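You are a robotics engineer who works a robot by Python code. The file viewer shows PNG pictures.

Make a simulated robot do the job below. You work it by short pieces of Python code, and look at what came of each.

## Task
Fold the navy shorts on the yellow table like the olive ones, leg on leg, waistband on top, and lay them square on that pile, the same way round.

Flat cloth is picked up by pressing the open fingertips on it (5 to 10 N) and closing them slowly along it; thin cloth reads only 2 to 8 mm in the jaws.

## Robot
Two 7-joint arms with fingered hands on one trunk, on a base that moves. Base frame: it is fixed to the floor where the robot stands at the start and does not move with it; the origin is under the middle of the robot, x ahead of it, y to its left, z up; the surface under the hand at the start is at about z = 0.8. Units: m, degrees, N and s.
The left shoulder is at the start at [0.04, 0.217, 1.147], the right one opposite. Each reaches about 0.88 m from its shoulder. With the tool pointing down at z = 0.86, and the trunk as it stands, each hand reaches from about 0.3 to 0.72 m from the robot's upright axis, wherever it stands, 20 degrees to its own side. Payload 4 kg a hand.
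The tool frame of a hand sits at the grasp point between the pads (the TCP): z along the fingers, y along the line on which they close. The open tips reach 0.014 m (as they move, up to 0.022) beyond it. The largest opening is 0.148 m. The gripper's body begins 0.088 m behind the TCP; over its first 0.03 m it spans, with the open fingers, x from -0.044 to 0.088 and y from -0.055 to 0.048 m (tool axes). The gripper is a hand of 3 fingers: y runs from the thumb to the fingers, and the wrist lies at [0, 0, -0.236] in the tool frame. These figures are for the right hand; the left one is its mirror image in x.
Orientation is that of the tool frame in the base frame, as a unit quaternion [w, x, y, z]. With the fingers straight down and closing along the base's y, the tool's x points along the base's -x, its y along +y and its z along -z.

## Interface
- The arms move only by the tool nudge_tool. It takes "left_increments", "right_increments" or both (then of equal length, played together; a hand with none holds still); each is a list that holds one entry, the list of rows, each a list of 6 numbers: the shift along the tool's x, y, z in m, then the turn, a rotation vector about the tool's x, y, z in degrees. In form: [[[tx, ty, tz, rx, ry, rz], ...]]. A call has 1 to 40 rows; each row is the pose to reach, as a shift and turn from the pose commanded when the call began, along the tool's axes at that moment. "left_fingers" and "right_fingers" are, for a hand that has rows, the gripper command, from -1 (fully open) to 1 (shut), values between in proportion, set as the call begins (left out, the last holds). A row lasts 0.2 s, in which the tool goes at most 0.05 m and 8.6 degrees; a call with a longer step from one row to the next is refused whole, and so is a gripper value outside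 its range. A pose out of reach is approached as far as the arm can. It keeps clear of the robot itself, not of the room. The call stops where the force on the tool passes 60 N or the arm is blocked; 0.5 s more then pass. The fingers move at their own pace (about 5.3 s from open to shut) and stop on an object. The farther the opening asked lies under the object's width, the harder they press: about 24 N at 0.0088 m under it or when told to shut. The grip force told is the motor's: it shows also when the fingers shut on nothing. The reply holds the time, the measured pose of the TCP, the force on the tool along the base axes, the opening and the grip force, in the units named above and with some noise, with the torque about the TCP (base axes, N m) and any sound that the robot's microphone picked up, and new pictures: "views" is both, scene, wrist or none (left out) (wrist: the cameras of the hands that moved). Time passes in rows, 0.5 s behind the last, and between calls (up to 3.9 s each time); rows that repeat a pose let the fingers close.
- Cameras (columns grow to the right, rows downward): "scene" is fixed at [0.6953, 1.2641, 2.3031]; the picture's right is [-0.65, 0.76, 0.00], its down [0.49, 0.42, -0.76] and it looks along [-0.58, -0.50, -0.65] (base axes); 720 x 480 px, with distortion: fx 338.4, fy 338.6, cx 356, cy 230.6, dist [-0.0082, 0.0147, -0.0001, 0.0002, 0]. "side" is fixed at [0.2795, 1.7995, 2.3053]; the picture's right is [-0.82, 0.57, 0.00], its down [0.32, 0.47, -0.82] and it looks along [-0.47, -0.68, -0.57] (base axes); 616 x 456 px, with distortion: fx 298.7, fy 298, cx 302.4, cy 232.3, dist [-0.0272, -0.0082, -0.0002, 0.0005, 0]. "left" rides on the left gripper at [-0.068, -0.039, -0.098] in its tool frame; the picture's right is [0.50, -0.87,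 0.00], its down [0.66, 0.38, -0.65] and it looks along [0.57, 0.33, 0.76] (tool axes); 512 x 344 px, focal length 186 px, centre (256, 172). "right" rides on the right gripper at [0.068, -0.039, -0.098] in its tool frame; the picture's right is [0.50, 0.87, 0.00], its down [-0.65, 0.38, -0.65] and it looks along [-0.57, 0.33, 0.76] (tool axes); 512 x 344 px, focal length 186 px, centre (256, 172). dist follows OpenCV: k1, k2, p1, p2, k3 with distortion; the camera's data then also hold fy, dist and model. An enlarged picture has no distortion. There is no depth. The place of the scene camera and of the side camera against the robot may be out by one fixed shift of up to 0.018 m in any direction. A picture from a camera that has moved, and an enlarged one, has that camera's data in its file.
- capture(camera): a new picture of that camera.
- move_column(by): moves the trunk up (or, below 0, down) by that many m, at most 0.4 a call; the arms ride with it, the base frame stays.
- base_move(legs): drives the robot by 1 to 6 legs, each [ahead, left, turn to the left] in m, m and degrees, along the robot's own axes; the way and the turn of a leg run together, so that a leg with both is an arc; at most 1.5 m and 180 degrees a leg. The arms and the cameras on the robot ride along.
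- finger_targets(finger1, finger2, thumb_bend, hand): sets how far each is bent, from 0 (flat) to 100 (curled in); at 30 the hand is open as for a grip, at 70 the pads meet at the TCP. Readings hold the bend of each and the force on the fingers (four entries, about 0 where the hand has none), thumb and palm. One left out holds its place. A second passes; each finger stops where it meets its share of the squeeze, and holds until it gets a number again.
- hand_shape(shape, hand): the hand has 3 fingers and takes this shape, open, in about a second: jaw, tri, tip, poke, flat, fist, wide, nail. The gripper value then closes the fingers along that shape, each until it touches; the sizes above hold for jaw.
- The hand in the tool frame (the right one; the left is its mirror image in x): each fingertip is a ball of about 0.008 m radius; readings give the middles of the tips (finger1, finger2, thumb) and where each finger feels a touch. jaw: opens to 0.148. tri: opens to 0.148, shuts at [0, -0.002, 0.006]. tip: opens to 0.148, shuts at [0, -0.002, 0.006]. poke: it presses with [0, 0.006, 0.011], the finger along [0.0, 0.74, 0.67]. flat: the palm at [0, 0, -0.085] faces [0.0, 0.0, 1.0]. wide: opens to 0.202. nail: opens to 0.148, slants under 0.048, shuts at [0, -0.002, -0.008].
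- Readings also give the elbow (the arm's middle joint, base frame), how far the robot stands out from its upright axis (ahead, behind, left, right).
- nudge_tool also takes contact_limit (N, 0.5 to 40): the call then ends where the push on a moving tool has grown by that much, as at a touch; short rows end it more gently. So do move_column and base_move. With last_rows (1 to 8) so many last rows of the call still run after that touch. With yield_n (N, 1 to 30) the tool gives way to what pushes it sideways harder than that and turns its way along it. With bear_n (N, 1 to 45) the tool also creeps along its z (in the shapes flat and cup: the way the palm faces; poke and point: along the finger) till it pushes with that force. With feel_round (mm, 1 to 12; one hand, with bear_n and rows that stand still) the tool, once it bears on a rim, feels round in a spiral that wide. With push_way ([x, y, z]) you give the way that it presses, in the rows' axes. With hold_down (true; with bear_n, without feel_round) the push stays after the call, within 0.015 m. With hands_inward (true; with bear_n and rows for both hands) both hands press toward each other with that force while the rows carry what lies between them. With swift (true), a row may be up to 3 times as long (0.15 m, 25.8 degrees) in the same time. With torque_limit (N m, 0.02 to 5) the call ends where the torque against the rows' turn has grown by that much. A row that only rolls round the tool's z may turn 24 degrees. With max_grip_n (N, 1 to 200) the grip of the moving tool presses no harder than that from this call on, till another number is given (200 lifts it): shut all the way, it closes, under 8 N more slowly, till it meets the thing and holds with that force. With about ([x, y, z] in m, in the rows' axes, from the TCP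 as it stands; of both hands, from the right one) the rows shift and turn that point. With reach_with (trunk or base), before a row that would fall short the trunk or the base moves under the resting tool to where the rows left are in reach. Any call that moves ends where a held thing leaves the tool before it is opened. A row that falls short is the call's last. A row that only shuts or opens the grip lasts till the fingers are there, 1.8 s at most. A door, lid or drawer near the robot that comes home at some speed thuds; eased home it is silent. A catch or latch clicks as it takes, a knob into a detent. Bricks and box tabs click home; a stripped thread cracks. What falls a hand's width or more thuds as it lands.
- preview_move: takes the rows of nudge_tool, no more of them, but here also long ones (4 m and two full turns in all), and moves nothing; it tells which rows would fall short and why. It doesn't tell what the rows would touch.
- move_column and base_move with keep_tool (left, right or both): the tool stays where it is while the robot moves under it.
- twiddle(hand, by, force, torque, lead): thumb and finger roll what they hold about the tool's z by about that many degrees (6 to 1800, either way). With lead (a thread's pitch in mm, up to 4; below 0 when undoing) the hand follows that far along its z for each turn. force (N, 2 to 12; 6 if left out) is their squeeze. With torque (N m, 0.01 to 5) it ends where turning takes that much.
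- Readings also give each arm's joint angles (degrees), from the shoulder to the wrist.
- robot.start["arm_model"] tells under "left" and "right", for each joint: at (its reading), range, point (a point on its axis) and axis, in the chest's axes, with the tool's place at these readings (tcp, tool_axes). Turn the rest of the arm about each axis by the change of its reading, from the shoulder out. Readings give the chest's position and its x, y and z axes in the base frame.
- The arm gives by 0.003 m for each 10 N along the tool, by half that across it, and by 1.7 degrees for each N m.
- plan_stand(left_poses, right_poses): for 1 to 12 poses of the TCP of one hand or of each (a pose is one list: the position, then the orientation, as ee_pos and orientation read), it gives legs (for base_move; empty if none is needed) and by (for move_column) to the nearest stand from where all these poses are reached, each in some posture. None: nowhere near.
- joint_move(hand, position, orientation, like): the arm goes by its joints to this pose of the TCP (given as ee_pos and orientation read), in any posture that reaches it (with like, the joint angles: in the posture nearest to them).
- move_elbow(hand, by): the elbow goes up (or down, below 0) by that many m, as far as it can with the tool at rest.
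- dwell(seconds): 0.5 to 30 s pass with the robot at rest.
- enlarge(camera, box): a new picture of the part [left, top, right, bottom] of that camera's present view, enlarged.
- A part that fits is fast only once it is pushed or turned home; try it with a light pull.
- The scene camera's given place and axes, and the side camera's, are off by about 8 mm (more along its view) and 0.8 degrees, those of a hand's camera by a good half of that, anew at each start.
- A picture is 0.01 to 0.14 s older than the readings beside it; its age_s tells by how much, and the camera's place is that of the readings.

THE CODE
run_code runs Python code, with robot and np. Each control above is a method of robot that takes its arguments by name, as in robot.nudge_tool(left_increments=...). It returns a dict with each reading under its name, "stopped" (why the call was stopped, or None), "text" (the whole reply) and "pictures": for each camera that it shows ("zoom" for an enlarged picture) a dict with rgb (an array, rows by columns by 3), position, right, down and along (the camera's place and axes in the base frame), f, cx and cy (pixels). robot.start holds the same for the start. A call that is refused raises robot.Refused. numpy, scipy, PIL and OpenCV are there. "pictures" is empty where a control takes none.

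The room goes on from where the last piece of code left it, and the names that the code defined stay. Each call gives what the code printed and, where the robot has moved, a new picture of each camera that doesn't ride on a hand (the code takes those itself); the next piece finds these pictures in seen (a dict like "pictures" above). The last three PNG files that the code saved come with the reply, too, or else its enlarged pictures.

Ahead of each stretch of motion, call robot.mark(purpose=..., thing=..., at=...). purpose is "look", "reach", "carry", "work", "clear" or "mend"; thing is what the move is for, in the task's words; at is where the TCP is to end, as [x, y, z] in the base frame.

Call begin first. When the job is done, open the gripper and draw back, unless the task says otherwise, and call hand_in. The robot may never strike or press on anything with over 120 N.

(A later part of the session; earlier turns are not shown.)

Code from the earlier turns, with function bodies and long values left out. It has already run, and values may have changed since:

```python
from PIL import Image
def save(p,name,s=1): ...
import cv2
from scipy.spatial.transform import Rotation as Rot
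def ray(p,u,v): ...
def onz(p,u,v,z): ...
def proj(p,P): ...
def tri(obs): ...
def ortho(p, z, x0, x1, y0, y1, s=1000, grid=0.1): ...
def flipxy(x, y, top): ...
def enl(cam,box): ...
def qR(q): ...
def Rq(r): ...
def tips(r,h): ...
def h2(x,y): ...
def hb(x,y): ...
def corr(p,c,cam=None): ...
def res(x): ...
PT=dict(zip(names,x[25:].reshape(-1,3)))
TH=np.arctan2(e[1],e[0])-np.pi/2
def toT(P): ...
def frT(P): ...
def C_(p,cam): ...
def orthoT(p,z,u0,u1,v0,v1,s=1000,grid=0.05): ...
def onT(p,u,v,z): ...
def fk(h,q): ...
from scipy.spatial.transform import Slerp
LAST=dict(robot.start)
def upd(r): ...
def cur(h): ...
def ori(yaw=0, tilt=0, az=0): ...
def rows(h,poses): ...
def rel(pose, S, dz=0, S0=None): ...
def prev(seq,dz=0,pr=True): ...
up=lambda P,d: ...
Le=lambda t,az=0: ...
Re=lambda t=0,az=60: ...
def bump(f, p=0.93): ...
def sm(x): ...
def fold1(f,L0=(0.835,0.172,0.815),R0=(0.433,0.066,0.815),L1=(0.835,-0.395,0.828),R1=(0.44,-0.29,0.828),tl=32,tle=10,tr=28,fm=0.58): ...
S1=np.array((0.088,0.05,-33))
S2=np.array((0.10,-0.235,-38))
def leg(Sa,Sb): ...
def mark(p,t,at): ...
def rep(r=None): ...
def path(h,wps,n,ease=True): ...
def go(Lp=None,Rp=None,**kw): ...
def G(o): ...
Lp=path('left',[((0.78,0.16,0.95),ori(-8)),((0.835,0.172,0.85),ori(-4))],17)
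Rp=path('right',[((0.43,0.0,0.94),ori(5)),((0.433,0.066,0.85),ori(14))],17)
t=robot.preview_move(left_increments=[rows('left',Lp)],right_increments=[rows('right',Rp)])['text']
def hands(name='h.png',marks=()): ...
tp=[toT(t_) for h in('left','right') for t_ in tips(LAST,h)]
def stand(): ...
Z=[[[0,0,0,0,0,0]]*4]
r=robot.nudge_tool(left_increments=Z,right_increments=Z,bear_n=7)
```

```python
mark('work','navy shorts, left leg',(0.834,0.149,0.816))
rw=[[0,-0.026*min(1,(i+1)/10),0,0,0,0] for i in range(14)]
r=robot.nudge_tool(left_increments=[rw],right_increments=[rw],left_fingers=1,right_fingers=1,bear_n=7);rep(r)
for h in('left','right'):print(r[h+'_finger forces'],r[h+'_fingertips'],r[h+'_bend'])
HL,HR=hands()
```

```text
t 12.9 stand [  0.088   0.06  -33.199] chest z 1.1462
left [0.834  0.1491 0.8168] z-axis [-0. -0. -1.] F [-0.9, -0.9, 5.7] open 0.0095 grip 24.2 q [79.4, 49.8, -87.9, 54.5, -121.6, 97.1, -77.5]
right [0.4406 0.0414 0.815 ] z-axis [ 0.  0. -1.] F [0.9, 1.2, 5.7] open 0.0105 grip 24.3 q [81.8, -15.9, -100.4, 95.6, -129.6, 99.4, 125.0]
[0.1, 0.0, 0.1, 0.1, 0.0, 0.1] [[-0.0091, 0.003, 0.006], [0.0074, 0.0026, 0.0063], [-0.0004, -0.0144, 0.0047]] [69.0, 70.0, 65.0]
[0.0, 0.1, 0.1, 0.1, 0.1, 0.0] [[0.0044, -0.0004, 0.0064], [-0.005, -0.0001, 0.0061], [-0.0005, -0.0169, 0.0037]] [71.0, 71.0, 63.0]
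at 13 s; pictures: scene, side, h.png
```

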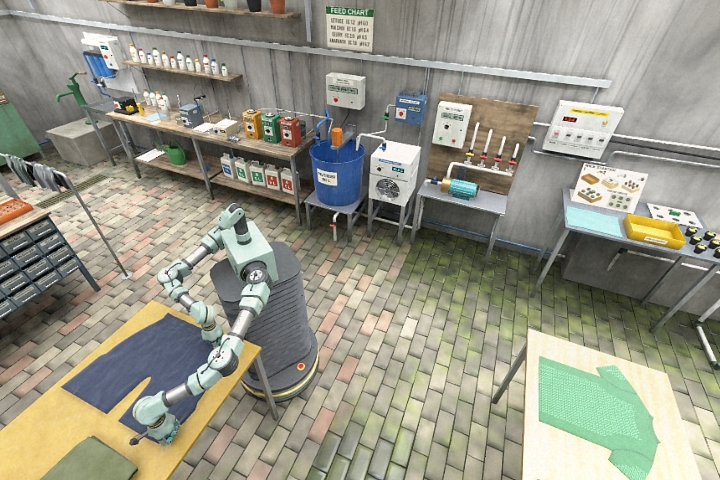

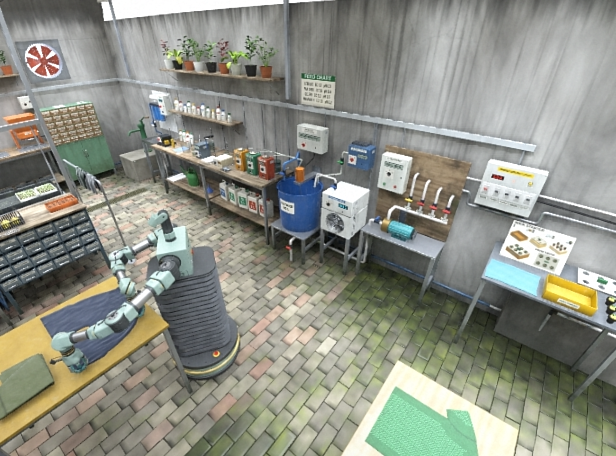

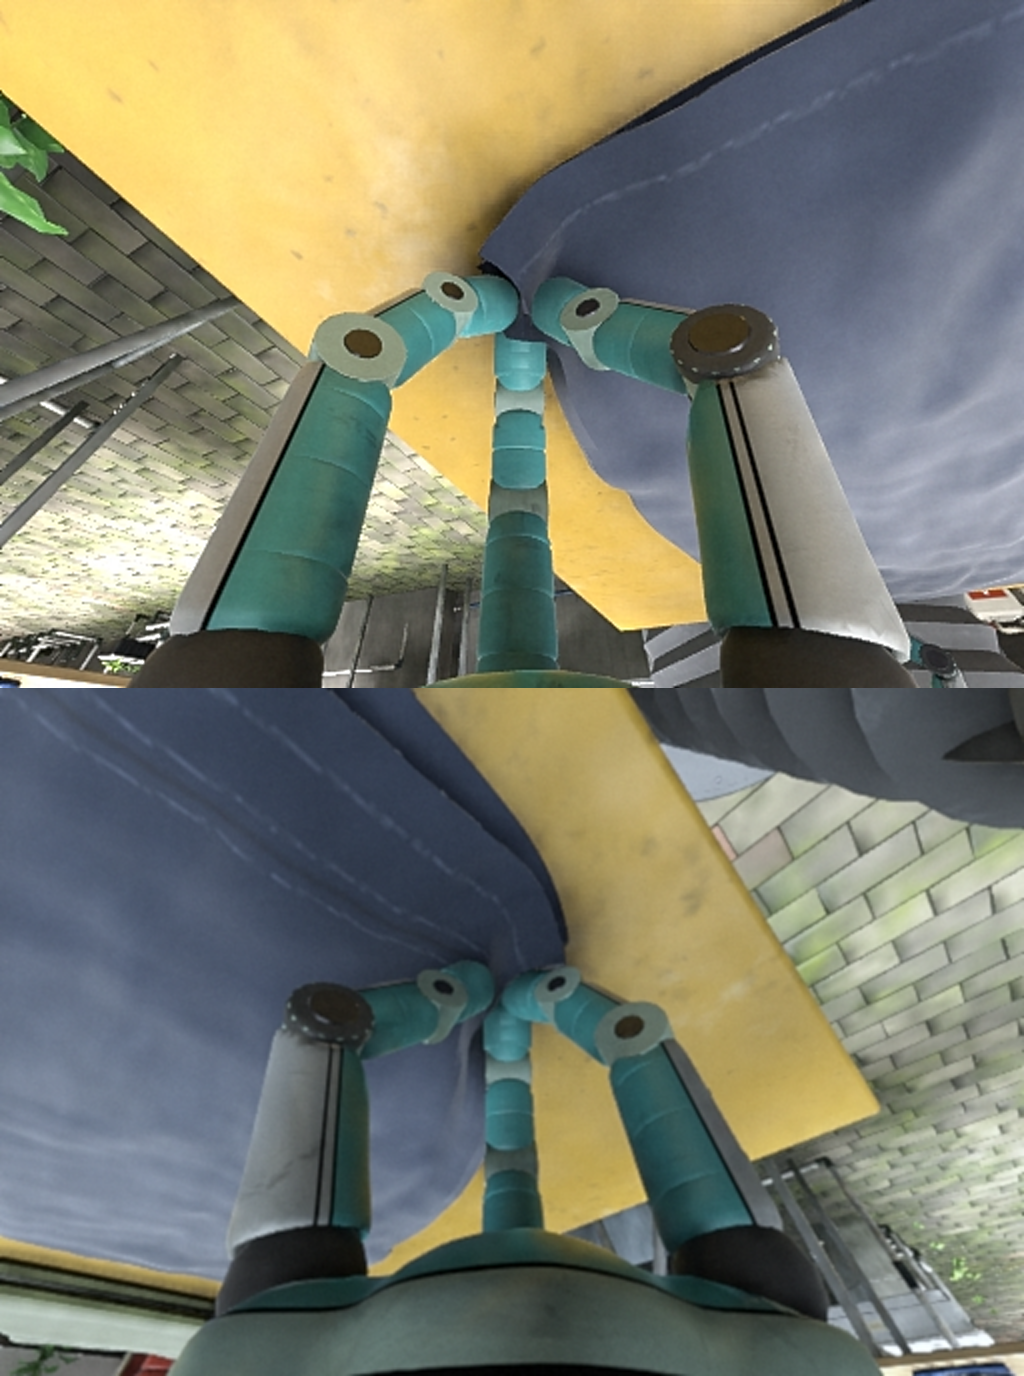

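```python
def fold1(f,L0=(0.834,0.149,0.817),R0=(0.4406,0.0414,0.815),L1=(0.834,-0.385,0.832),R1=(0.4406,-0.278,0.832),tl=30,tle=9,tr=28,fm=0.57):
    pl=np.array(L0)*(1-f)+np.array(L1)*f;pr=np.array(R0)*(1-f)+np.array(R1)*f
    b=bump(f);b=b+0.12*np.sin(np.pi*sm((f-0.5)/0.5))*(f>0.5)
    pl[2]+=0.255*b;pr[2]+=0.150*b
    tL=tl*sm(f/fm) if f<fm else tl+(tle-tl)*sm((f-fm)/(1-fm))
    azL=-20*(1-sm((f-fm)/(1-fm)))
    tR=tr*sm(f/fm) if f<fm else tr+(8-tr)*sm((f-fm)/(1-fm))
    return (pl,ori(4-8*f,tL,azL)),(pr,ori(14-26*f,tR,90))
fm=0.57;S1=stand()
seq=[(S1,*fold1(f)) for f in np.linspace(0.05,fm,8)]
seq+=[(S1+(S2-S1)*s,*fold1(fm)) for s in np.linspace(0.2,1,5)]
seq+=[(S2,*fold1(f)) for f in np.linspace(fm,1,7)[1:]]
t=prev(seq)
mark('work','navy shorts, leg on leg',fold1(1)[0][0])
fs=[0.012,0.035,0.065,0.10,0.14,0.175,0.2]
r=go([fold1(f)[0] for f in fs],[fold1(f)[1] for f in fs])
HL,HR=hands()
def look(name='z1.png',box=(40,290,270,470),cam='scene',s=1.6):
    p=enl(cam,list(box));save(p,name,s);return C_(p,cam)
V=look()
```

```text
every row is in reach
t 15.1 stand [  0.089   0.059 -33.192] chest z 1.1461
left [0.8336 0.0425 0.9255] z-axis [ 0.13 -0.05 -0.99] F [-0.2, -0.2, -0.7] open 0.0091 grip 24.5 q [91.0, 44.4, -88.6, 64.1, -126.9, 102.6, -66.3]
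right [ 0.4411 -0.0223  0.8808] z-axis [-0.01  0.14 -0.99] F [0.9, 0.3, -0.3] open 0.0109 grip 24.0 q [85.4, -1.5, -90.8, 105.1, -123.1, 99.9, 123.3]
at 16 s; pictures: scene, side, h.png, z1.png
```

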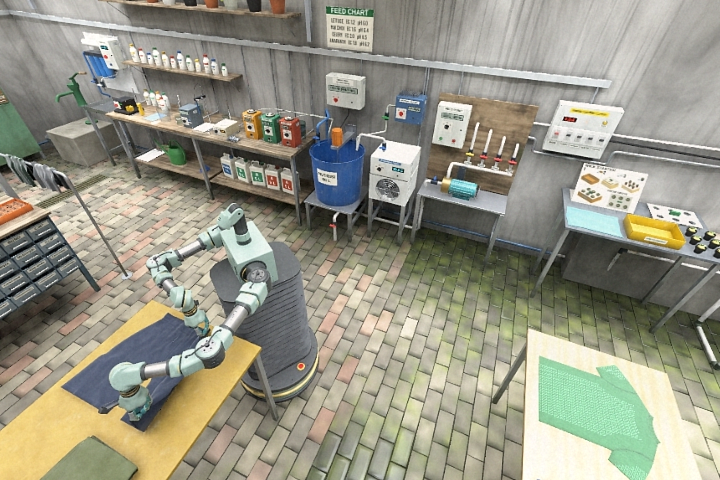

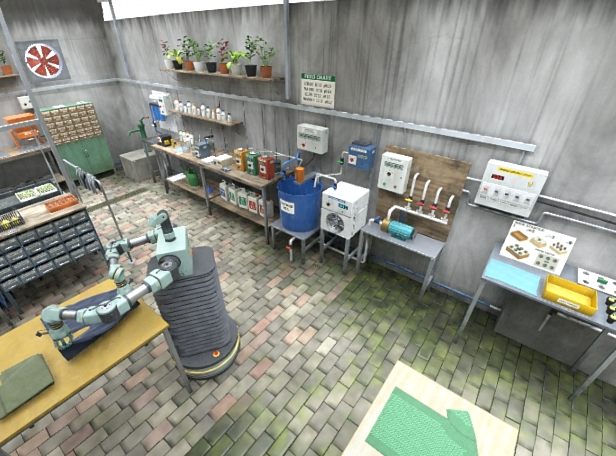

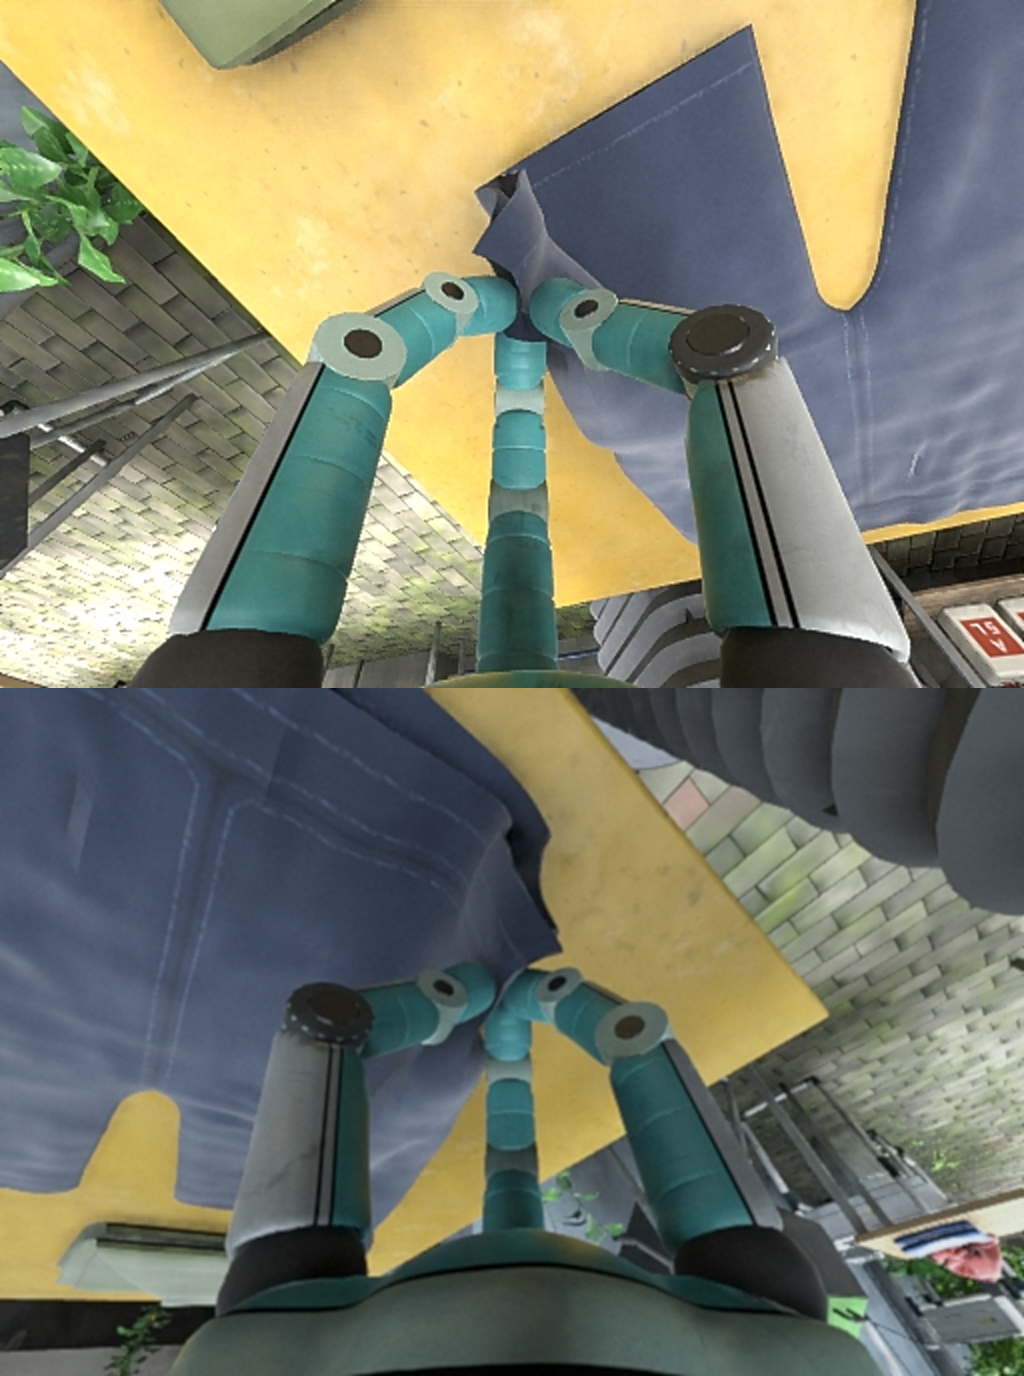

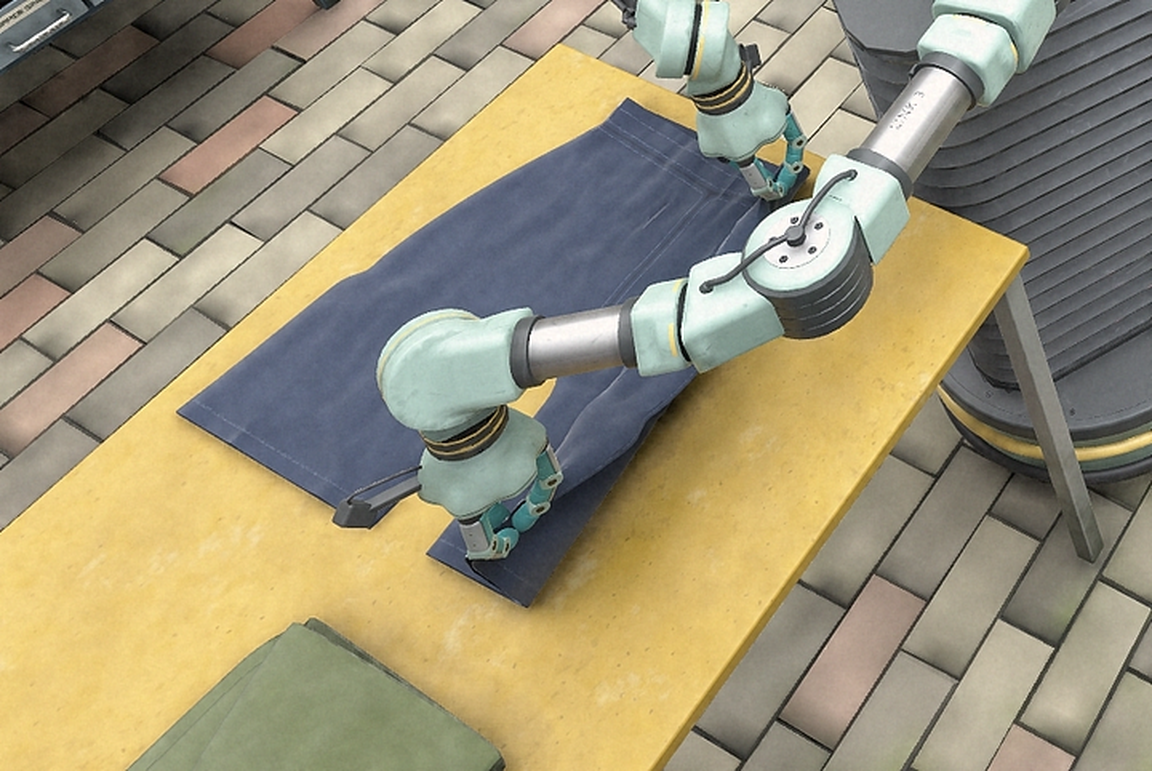

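```python
fs=[0.215,0.245,0.285,0.33,0.375,0.42,0.46,0.50,0.53,0.555,0.57]
r=go([fold1(f)[0] for f in fs],[fold1(f)[1] for f in fs])
if not r['stopped']:
    r=robot.base_move(legs=[leg(stand(),S2)],keep_tool='both');rep(r);print(r['text'][:200])
HL,HR=hands()
V=look();V2=look('z2.png',(20,260,190,400),'side')
```

```text
t 18.9 stand [  0.089   0.057 -33.192] chest z 1.1461
left [ 0.8326 -0.1554  1.0532] z-axis [ 0.47 -0.17 -0.86] F [0.3, 0.7, -0.8] open 0.0091 grip 24.0 q [100.1, 24.2, -87.4, 59.9, -137.6, 96.1, -50.7]
right [ 0.4398 -0.1416  0.9581] z-axis [-0.    0.47 -0.88] F [0.4, -0.1, 0.3] open 0.0109 grip 23.8 q [82.5, 22.6, -75.4, 105.0, -105.7, 98.6, 109.4]
t 25.6 stand [  0.098  -0.23  -37.837] chest z 1.146
left [ 0.8303 -0.1508  1.0528] z-axis [ 0.47 -0.17 -0.86] F [-0.3, -0.2, -0.5] open 0.0091 grip 23.9 q [103.5, 75.1, -85.6, 99.7, -135.3, 100.9, -60.2]
right [ 0.4384 -0.1377  0.9585] z-axis [-0.    0.47 -0.88] F [0.2, -0.6, 0.0] open 0.0109 grip 24.2 q [81.3, -20.5, -79.2, 97.7, -118.8, 92.3, 142.0]
t: 25.6
left_ee_pos: [0.8375, 0.1036, 1.0528]
left_orientation: [0.257, -0.141, 0.955, -0.051]
left_ft_force: [-0.3, -0.2, -0.5]
left_wrist_torque: [-0.01, 0.19, -0.13]
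left_opening: 0.0091
left_gripp
at 27 s; pictures: scene, side, h.png, z1.png, z2.png
```

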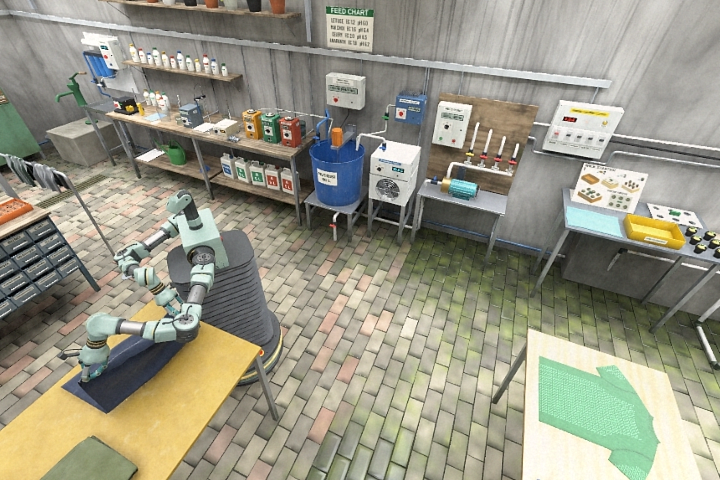

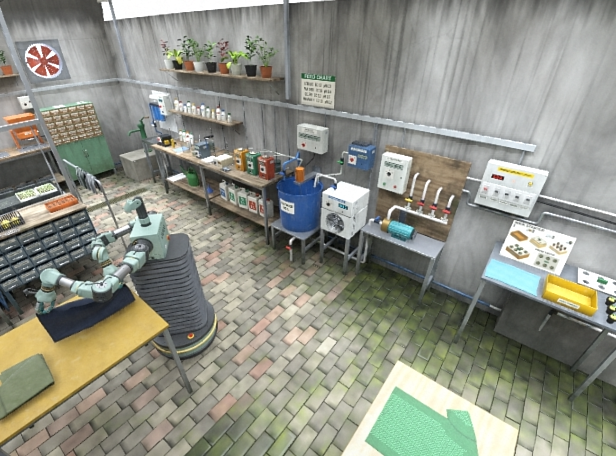

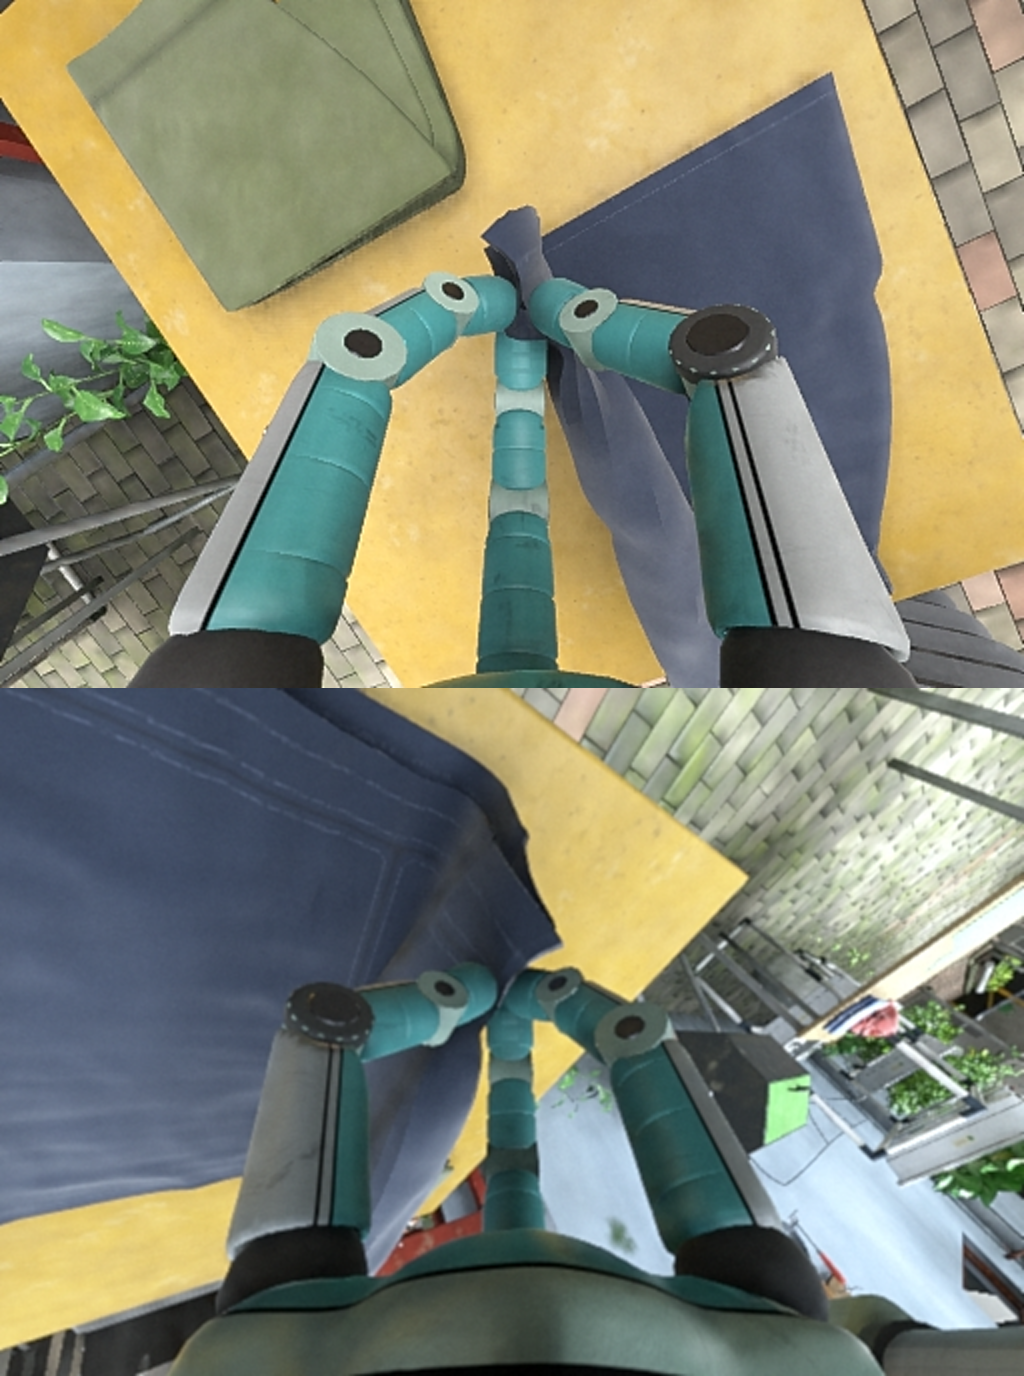

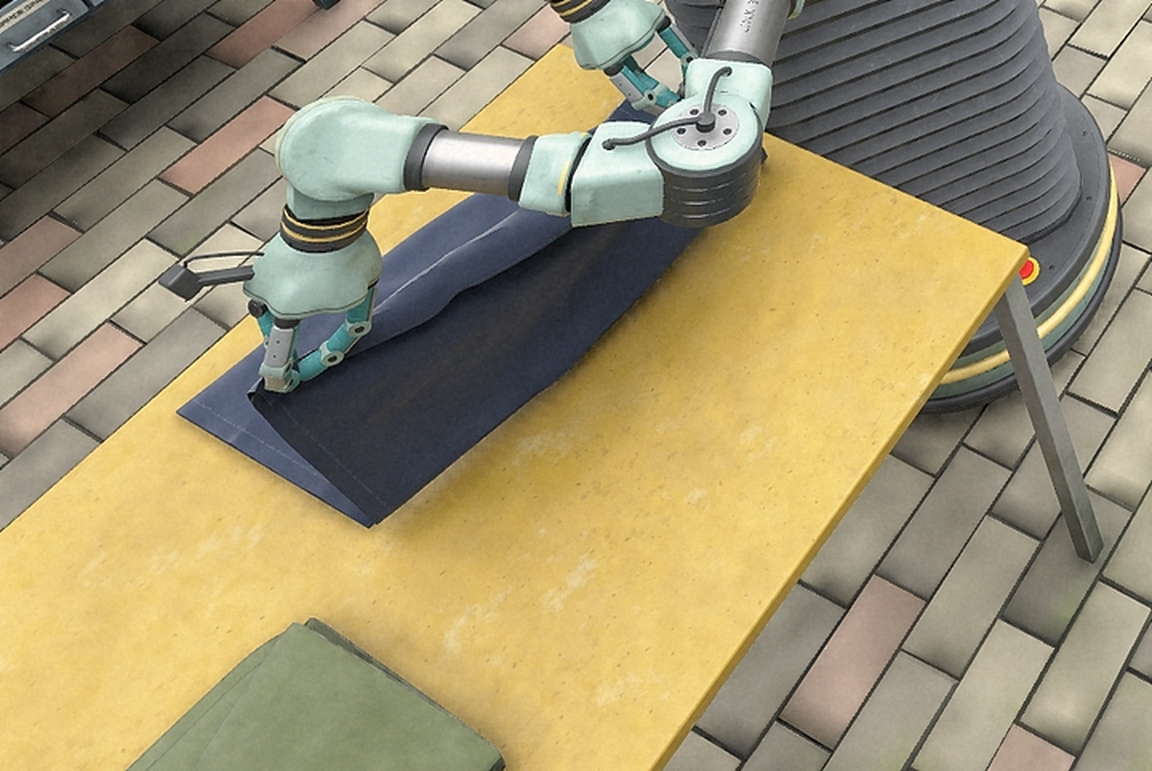

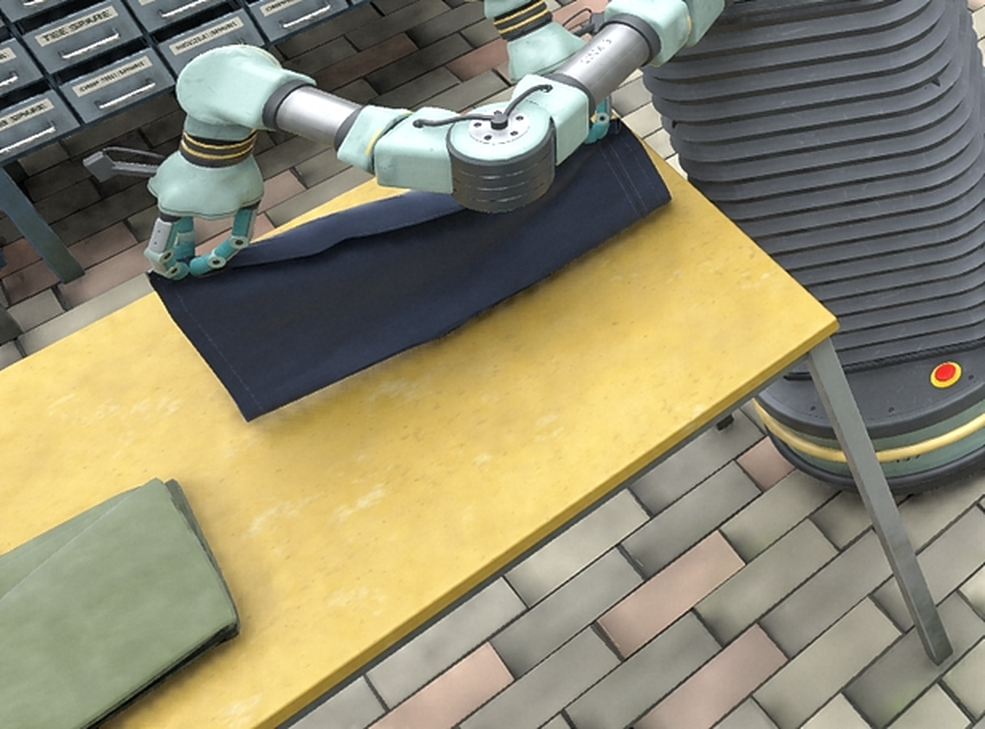

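```python
Va=look('z1.png',(75,330,175,397),'scene',2);Vb=look('z2.png',(35,280,135,354),'side',2)
Vc=enl('left',[230,150,410,344]);save(Vc,'z3.png',2)
HLtop=HL;HRtop=HR
```

```text
at 27 s; pictures: z1.png, z2.png, z3.png
```

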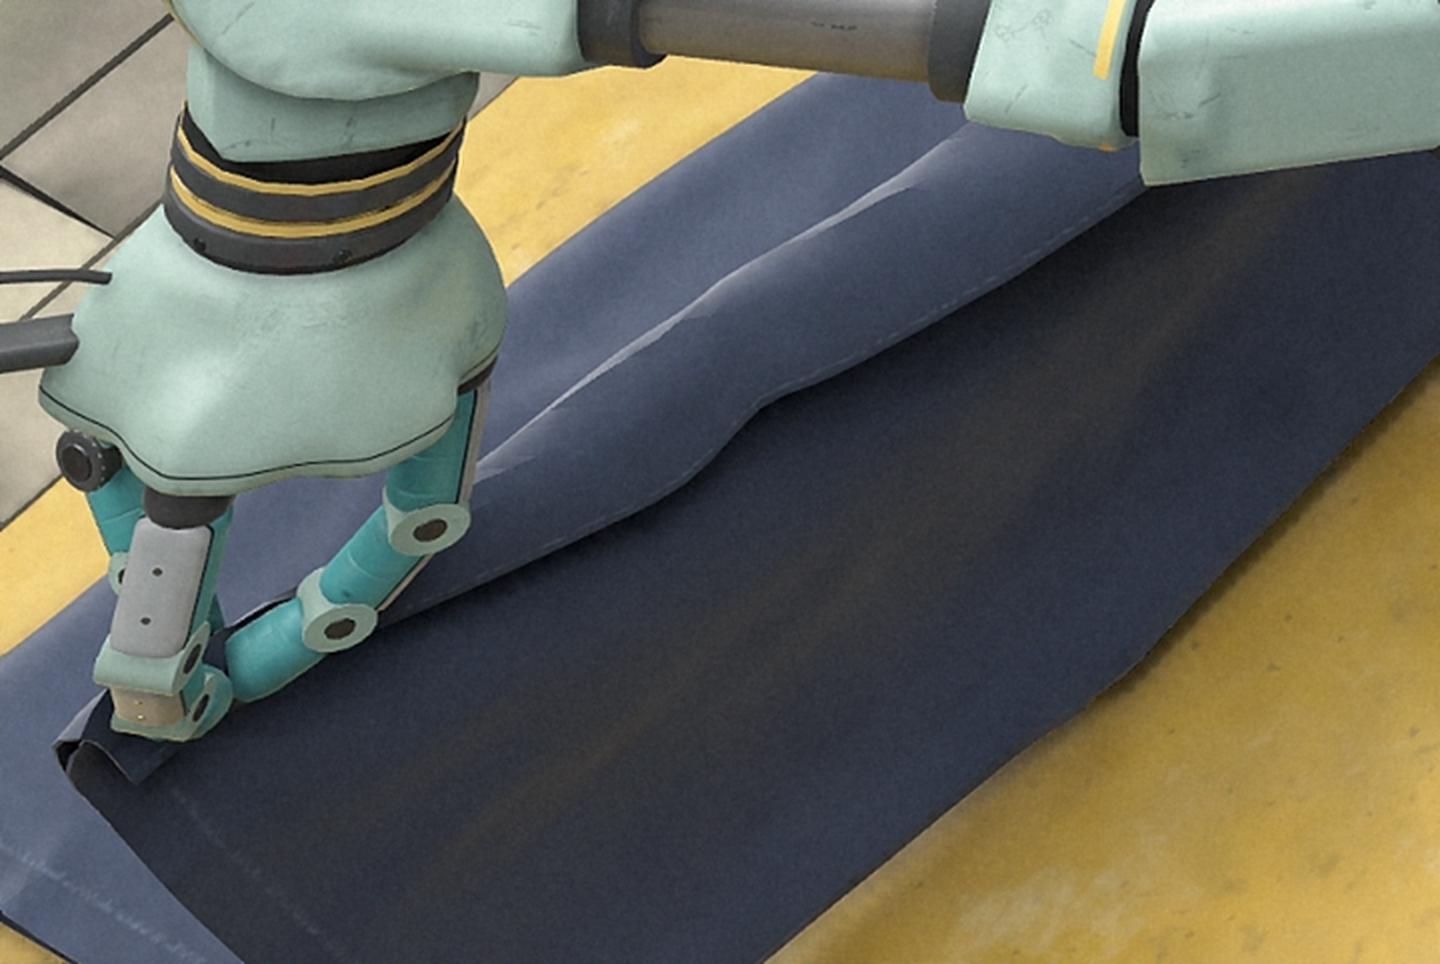

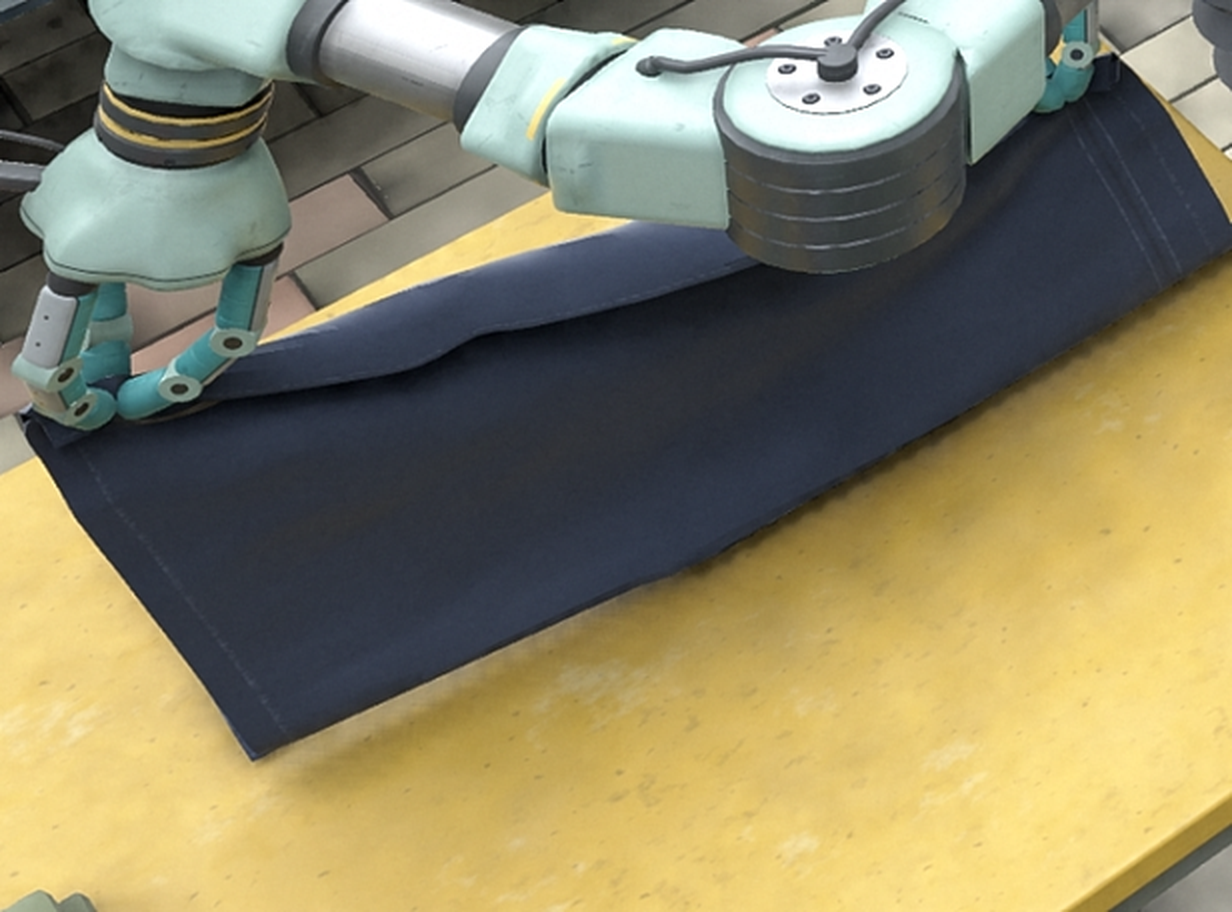

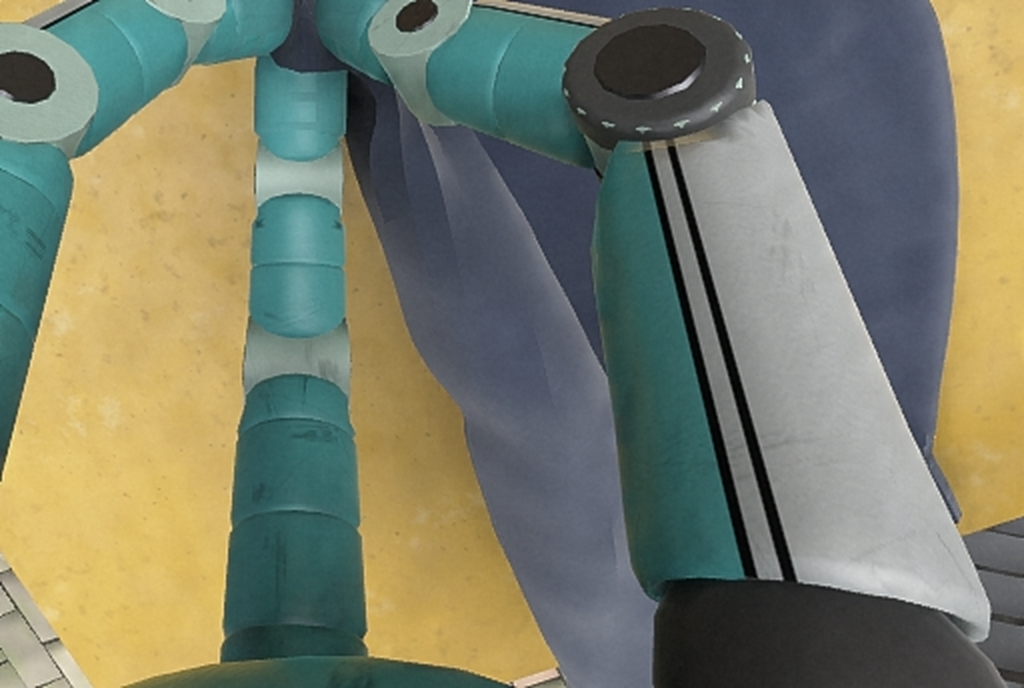

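```python
X,e=tri([(Va,*h2(760,405)),(Vb,*h2(480,334)),(Vc,*h2(463,408))]);X=toT(X);print('notch',X,e)
a,b=cur('left')[0],cur('right')[0];s=(X[0]-b[0])/(a[0]-b[0]);print('chord there',b+s*(a-b))
X,e=tri([(Va,*h2(712,458)),(Vb,*h2(437,360)),(Vc,*h2(417,350))]);print(toT(X),e)
# pile corners, seen again from the left hand
for nm,uv in dict(FL=(67,68),NL=(228,308),NR=(452,167),).items():print(nm,onT(HLtop,*h2(*uv),0.823).round(3))
print('hRo',onT(HLtop,*h2(832,72),0.806).round(3))
```

```text
notch [ 0.70490436 -0.13505415  0.99087355] [0.0016, 0.0017, 0.0033]
chord there [ 0.70490436 -0.14659487  1.02262802]
[ 0.72458748 -0.13204665  0.99047948] [0.0011, 0.0012, 0.0001]
FL [1.227 0.134 0.823]
NL [0.968 0.131 0.823]
NR [ 0.965 -0.139  0.823]
hRo [ 0.871 -0.454  0.806]
at 27 s; pictures: none, as the robot has not moved
```

```python
fs=[0.59,0.625,0.67,0.72,0.77,0.82,0.865,0.905,0.94,0.97,0.99,1.0]
Lp=[fold1(f)[0] for f in fs];Rp=[fold1(f)[1] for f in fs]
t=robot.preview_move(left_increments=[rows('left',Lp)],right_increments=[rows('right',Rp)])['text'];print(t)
if 'every row' in t: r=go(Lp,Rp)
HL,HR=hands()
V=look('z1.png',(50,290,210,420),'scene',2)
Image.fromarray(orthoT(V,0.808,0.33,0.95,-0.52,-0.05,s=1500)).save('o.png')
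```

```text
every row is in reach
left fingertips at the last pose, as now bent (base frame): [[0.92, -0.115, 0.828], [0.905, -0.12, 0.825], [0.915, -0.133, 0.828]]
right fingertips at the last pose, as now bent (base frame): [[0.498, -0.134, 0.826], [0.508, -0.133, 0.826], [0.505, -0.151, 0.827]]
t 30.8 stand [  0.098  -0.232 -37.849] chest z 1.146
left [ 0.8336 -0.3867  0.832 ] z-axis [ 0.16  0.   -0.99] F [-0.7, 1.5, 0.1] open 0.0091 grip 23.5 q [82.6, 28.9, -89.9, 47.9, -128.4, 93.3, -63.7]
right [ 0.4404 -0.2784  0.8321] z-axis [-0.01  0.14 -0.99] F [0.8, 0.8, 0.2] open 0.0105 grip 24.4 q [80.6, -10.3, -96.1, 100.3, -126.5, 95.7, 146.2]
at 31 s; pictures: scene, side, h.png, z1.png, o.png
```

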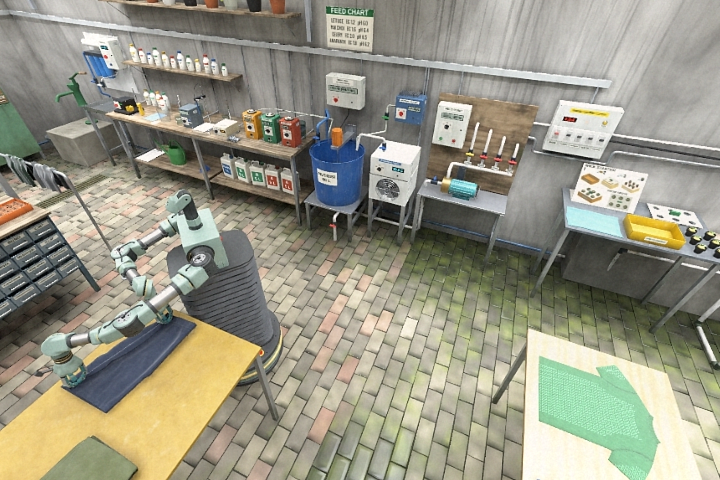

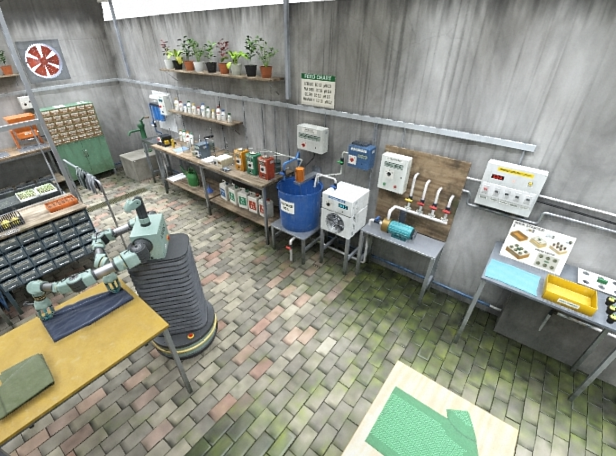

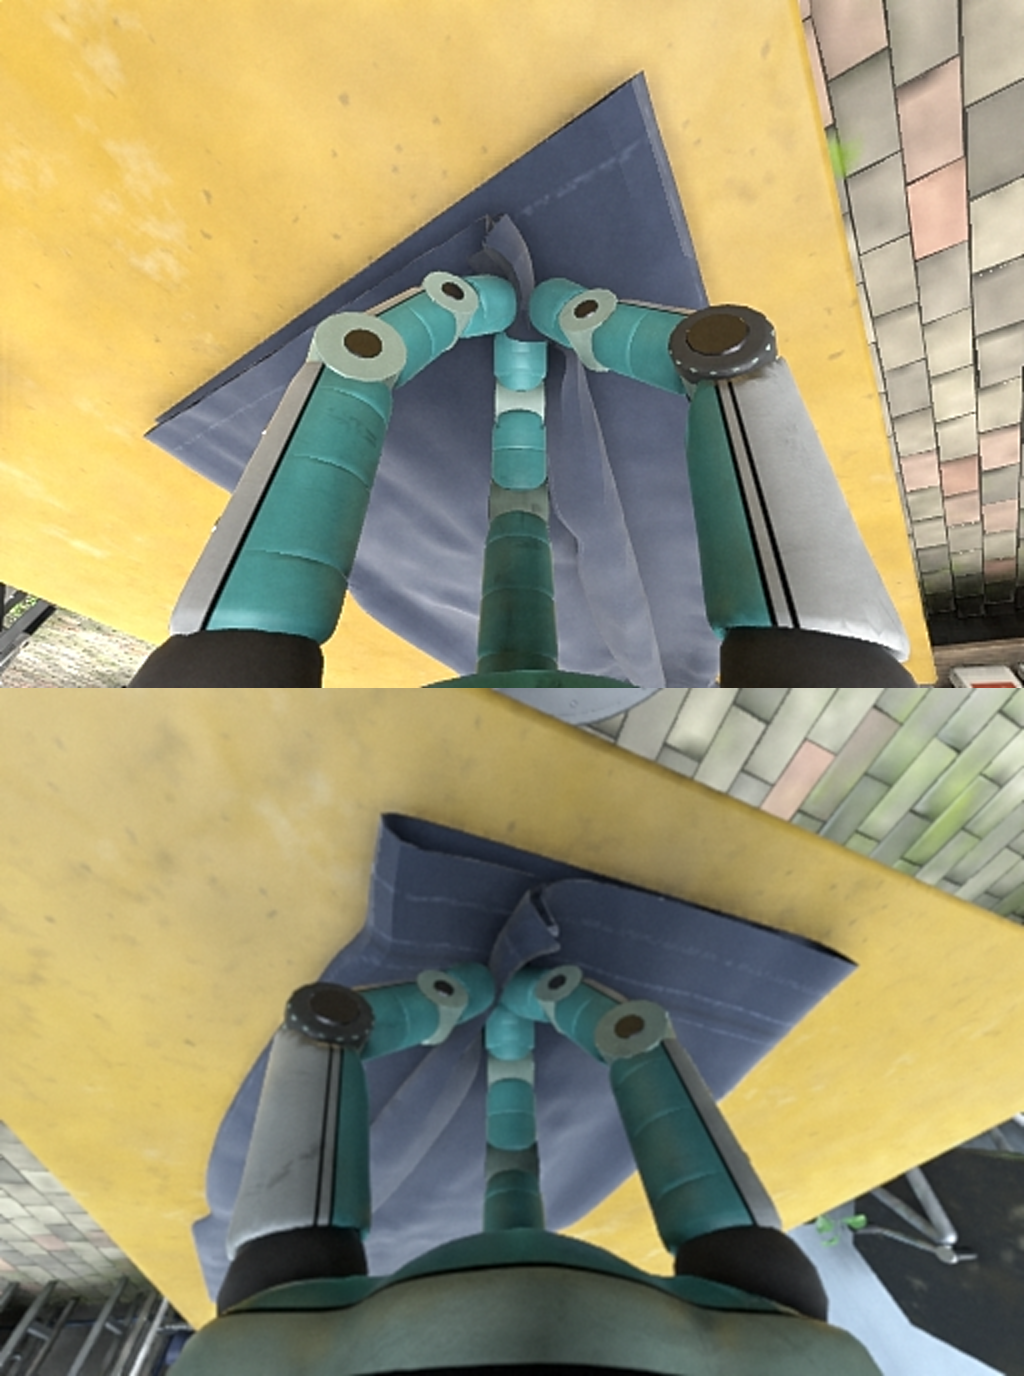

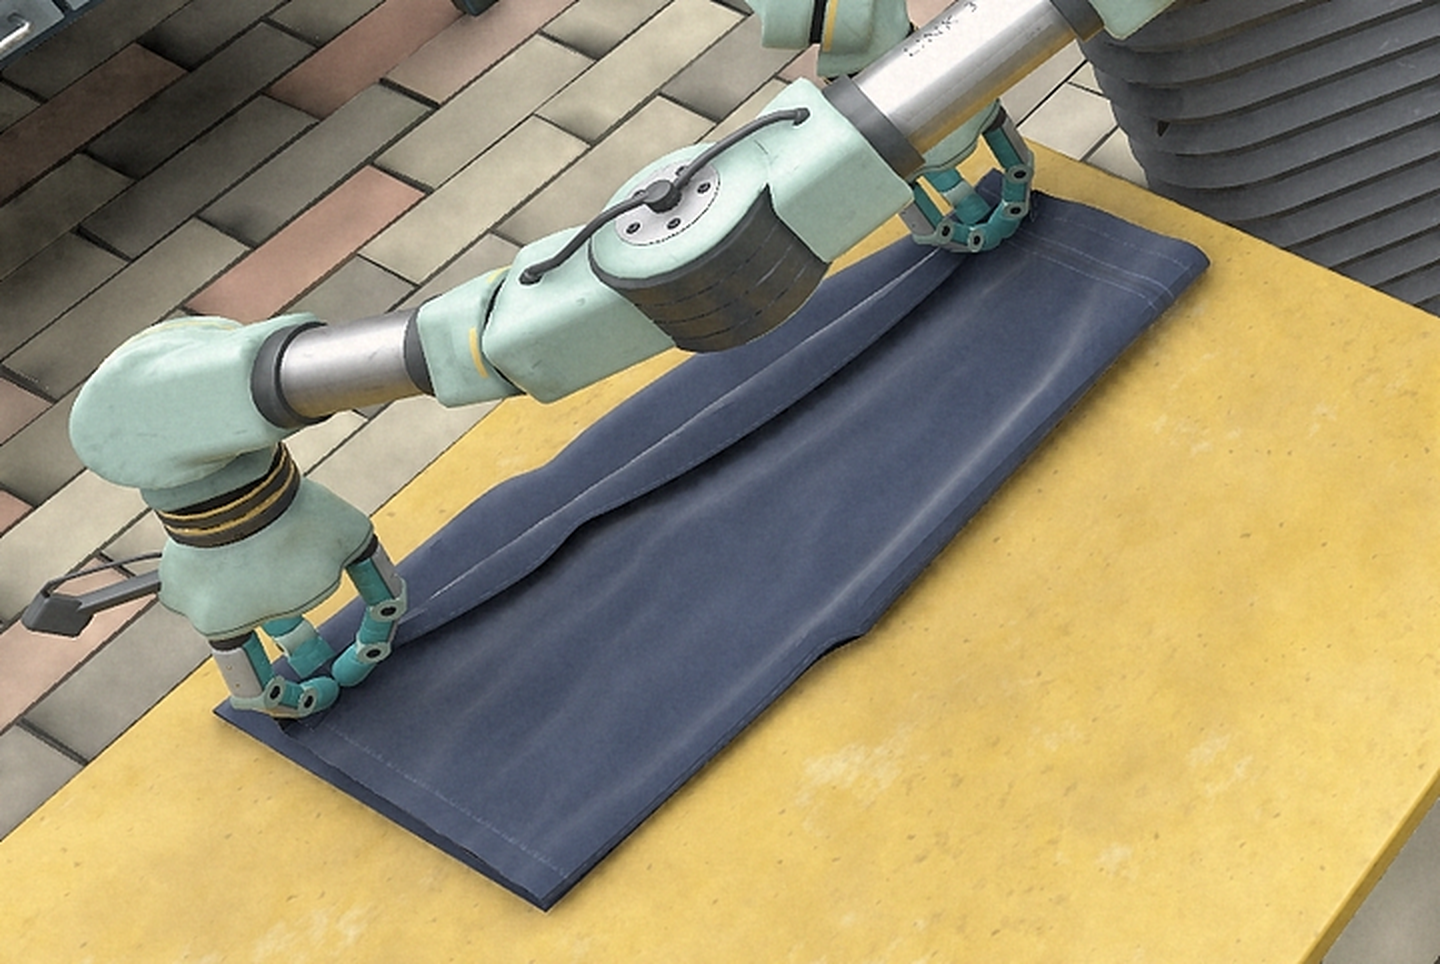

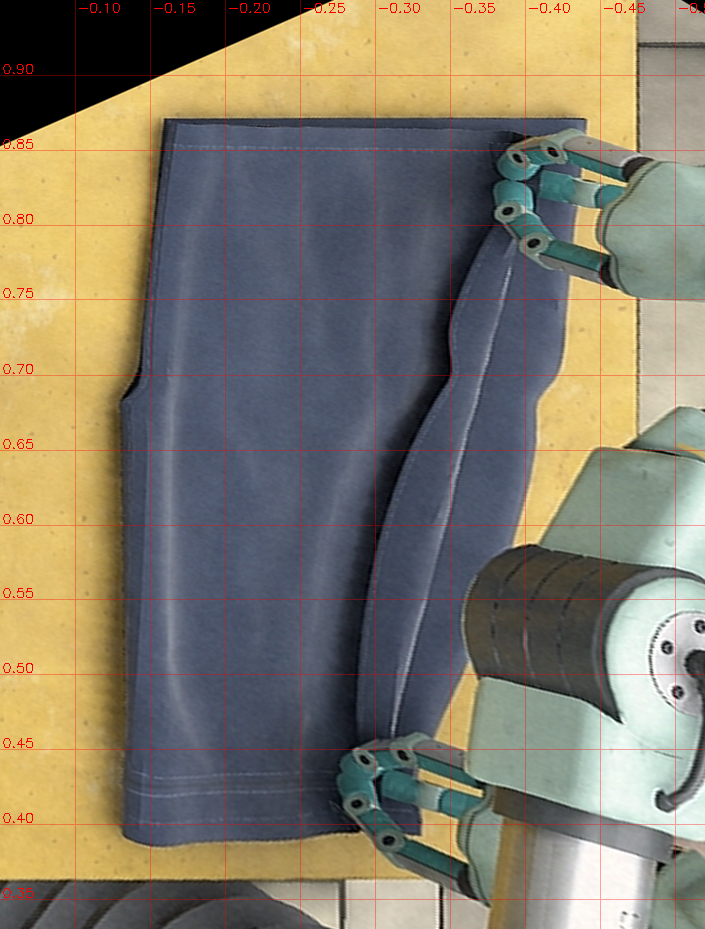

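```python
mark('clear','navy shorts, left leg',(0.838,-0.402,0.832))
Lp=path('left',[((0.838,-0.402,0.832),ori(-4,11,0))],8);Rp=path('right',[((0.438,-0.294,0.832),ori(-12,6,90))],8)
r=go(Lp,Rp,left_fingers=G(0.06),right_fingers=G(0.06))
HL,HR=hands()
V=look('z1.png',(50,290,210,420),'scene',2)
```

```text
t 33.9 stand [  0.098  -0.232 -37.844] chest z 1.146
left [ 0.8383 -0.4018  0.8322] z-axis [ 0.19  0.   -0.98] F [0.2, 0.2, 0.8] open 0.0612 grip 0.1 q [82.6, 26.4, -90.1, 45.1, -129.2, 91.6, -62.8]
right [ 0.438  -0.2943  0.8317] z-axis [ 0.    0.11 -0.99] F [-0.2, 0.4, 0.4] open 0.0609 grip 0.1 q [81.5, -8.9, -96.8, 102.0, -127.2, 96.3, 146.7]
at 34 s; pictures: scene, side, h.png, z1.png
```

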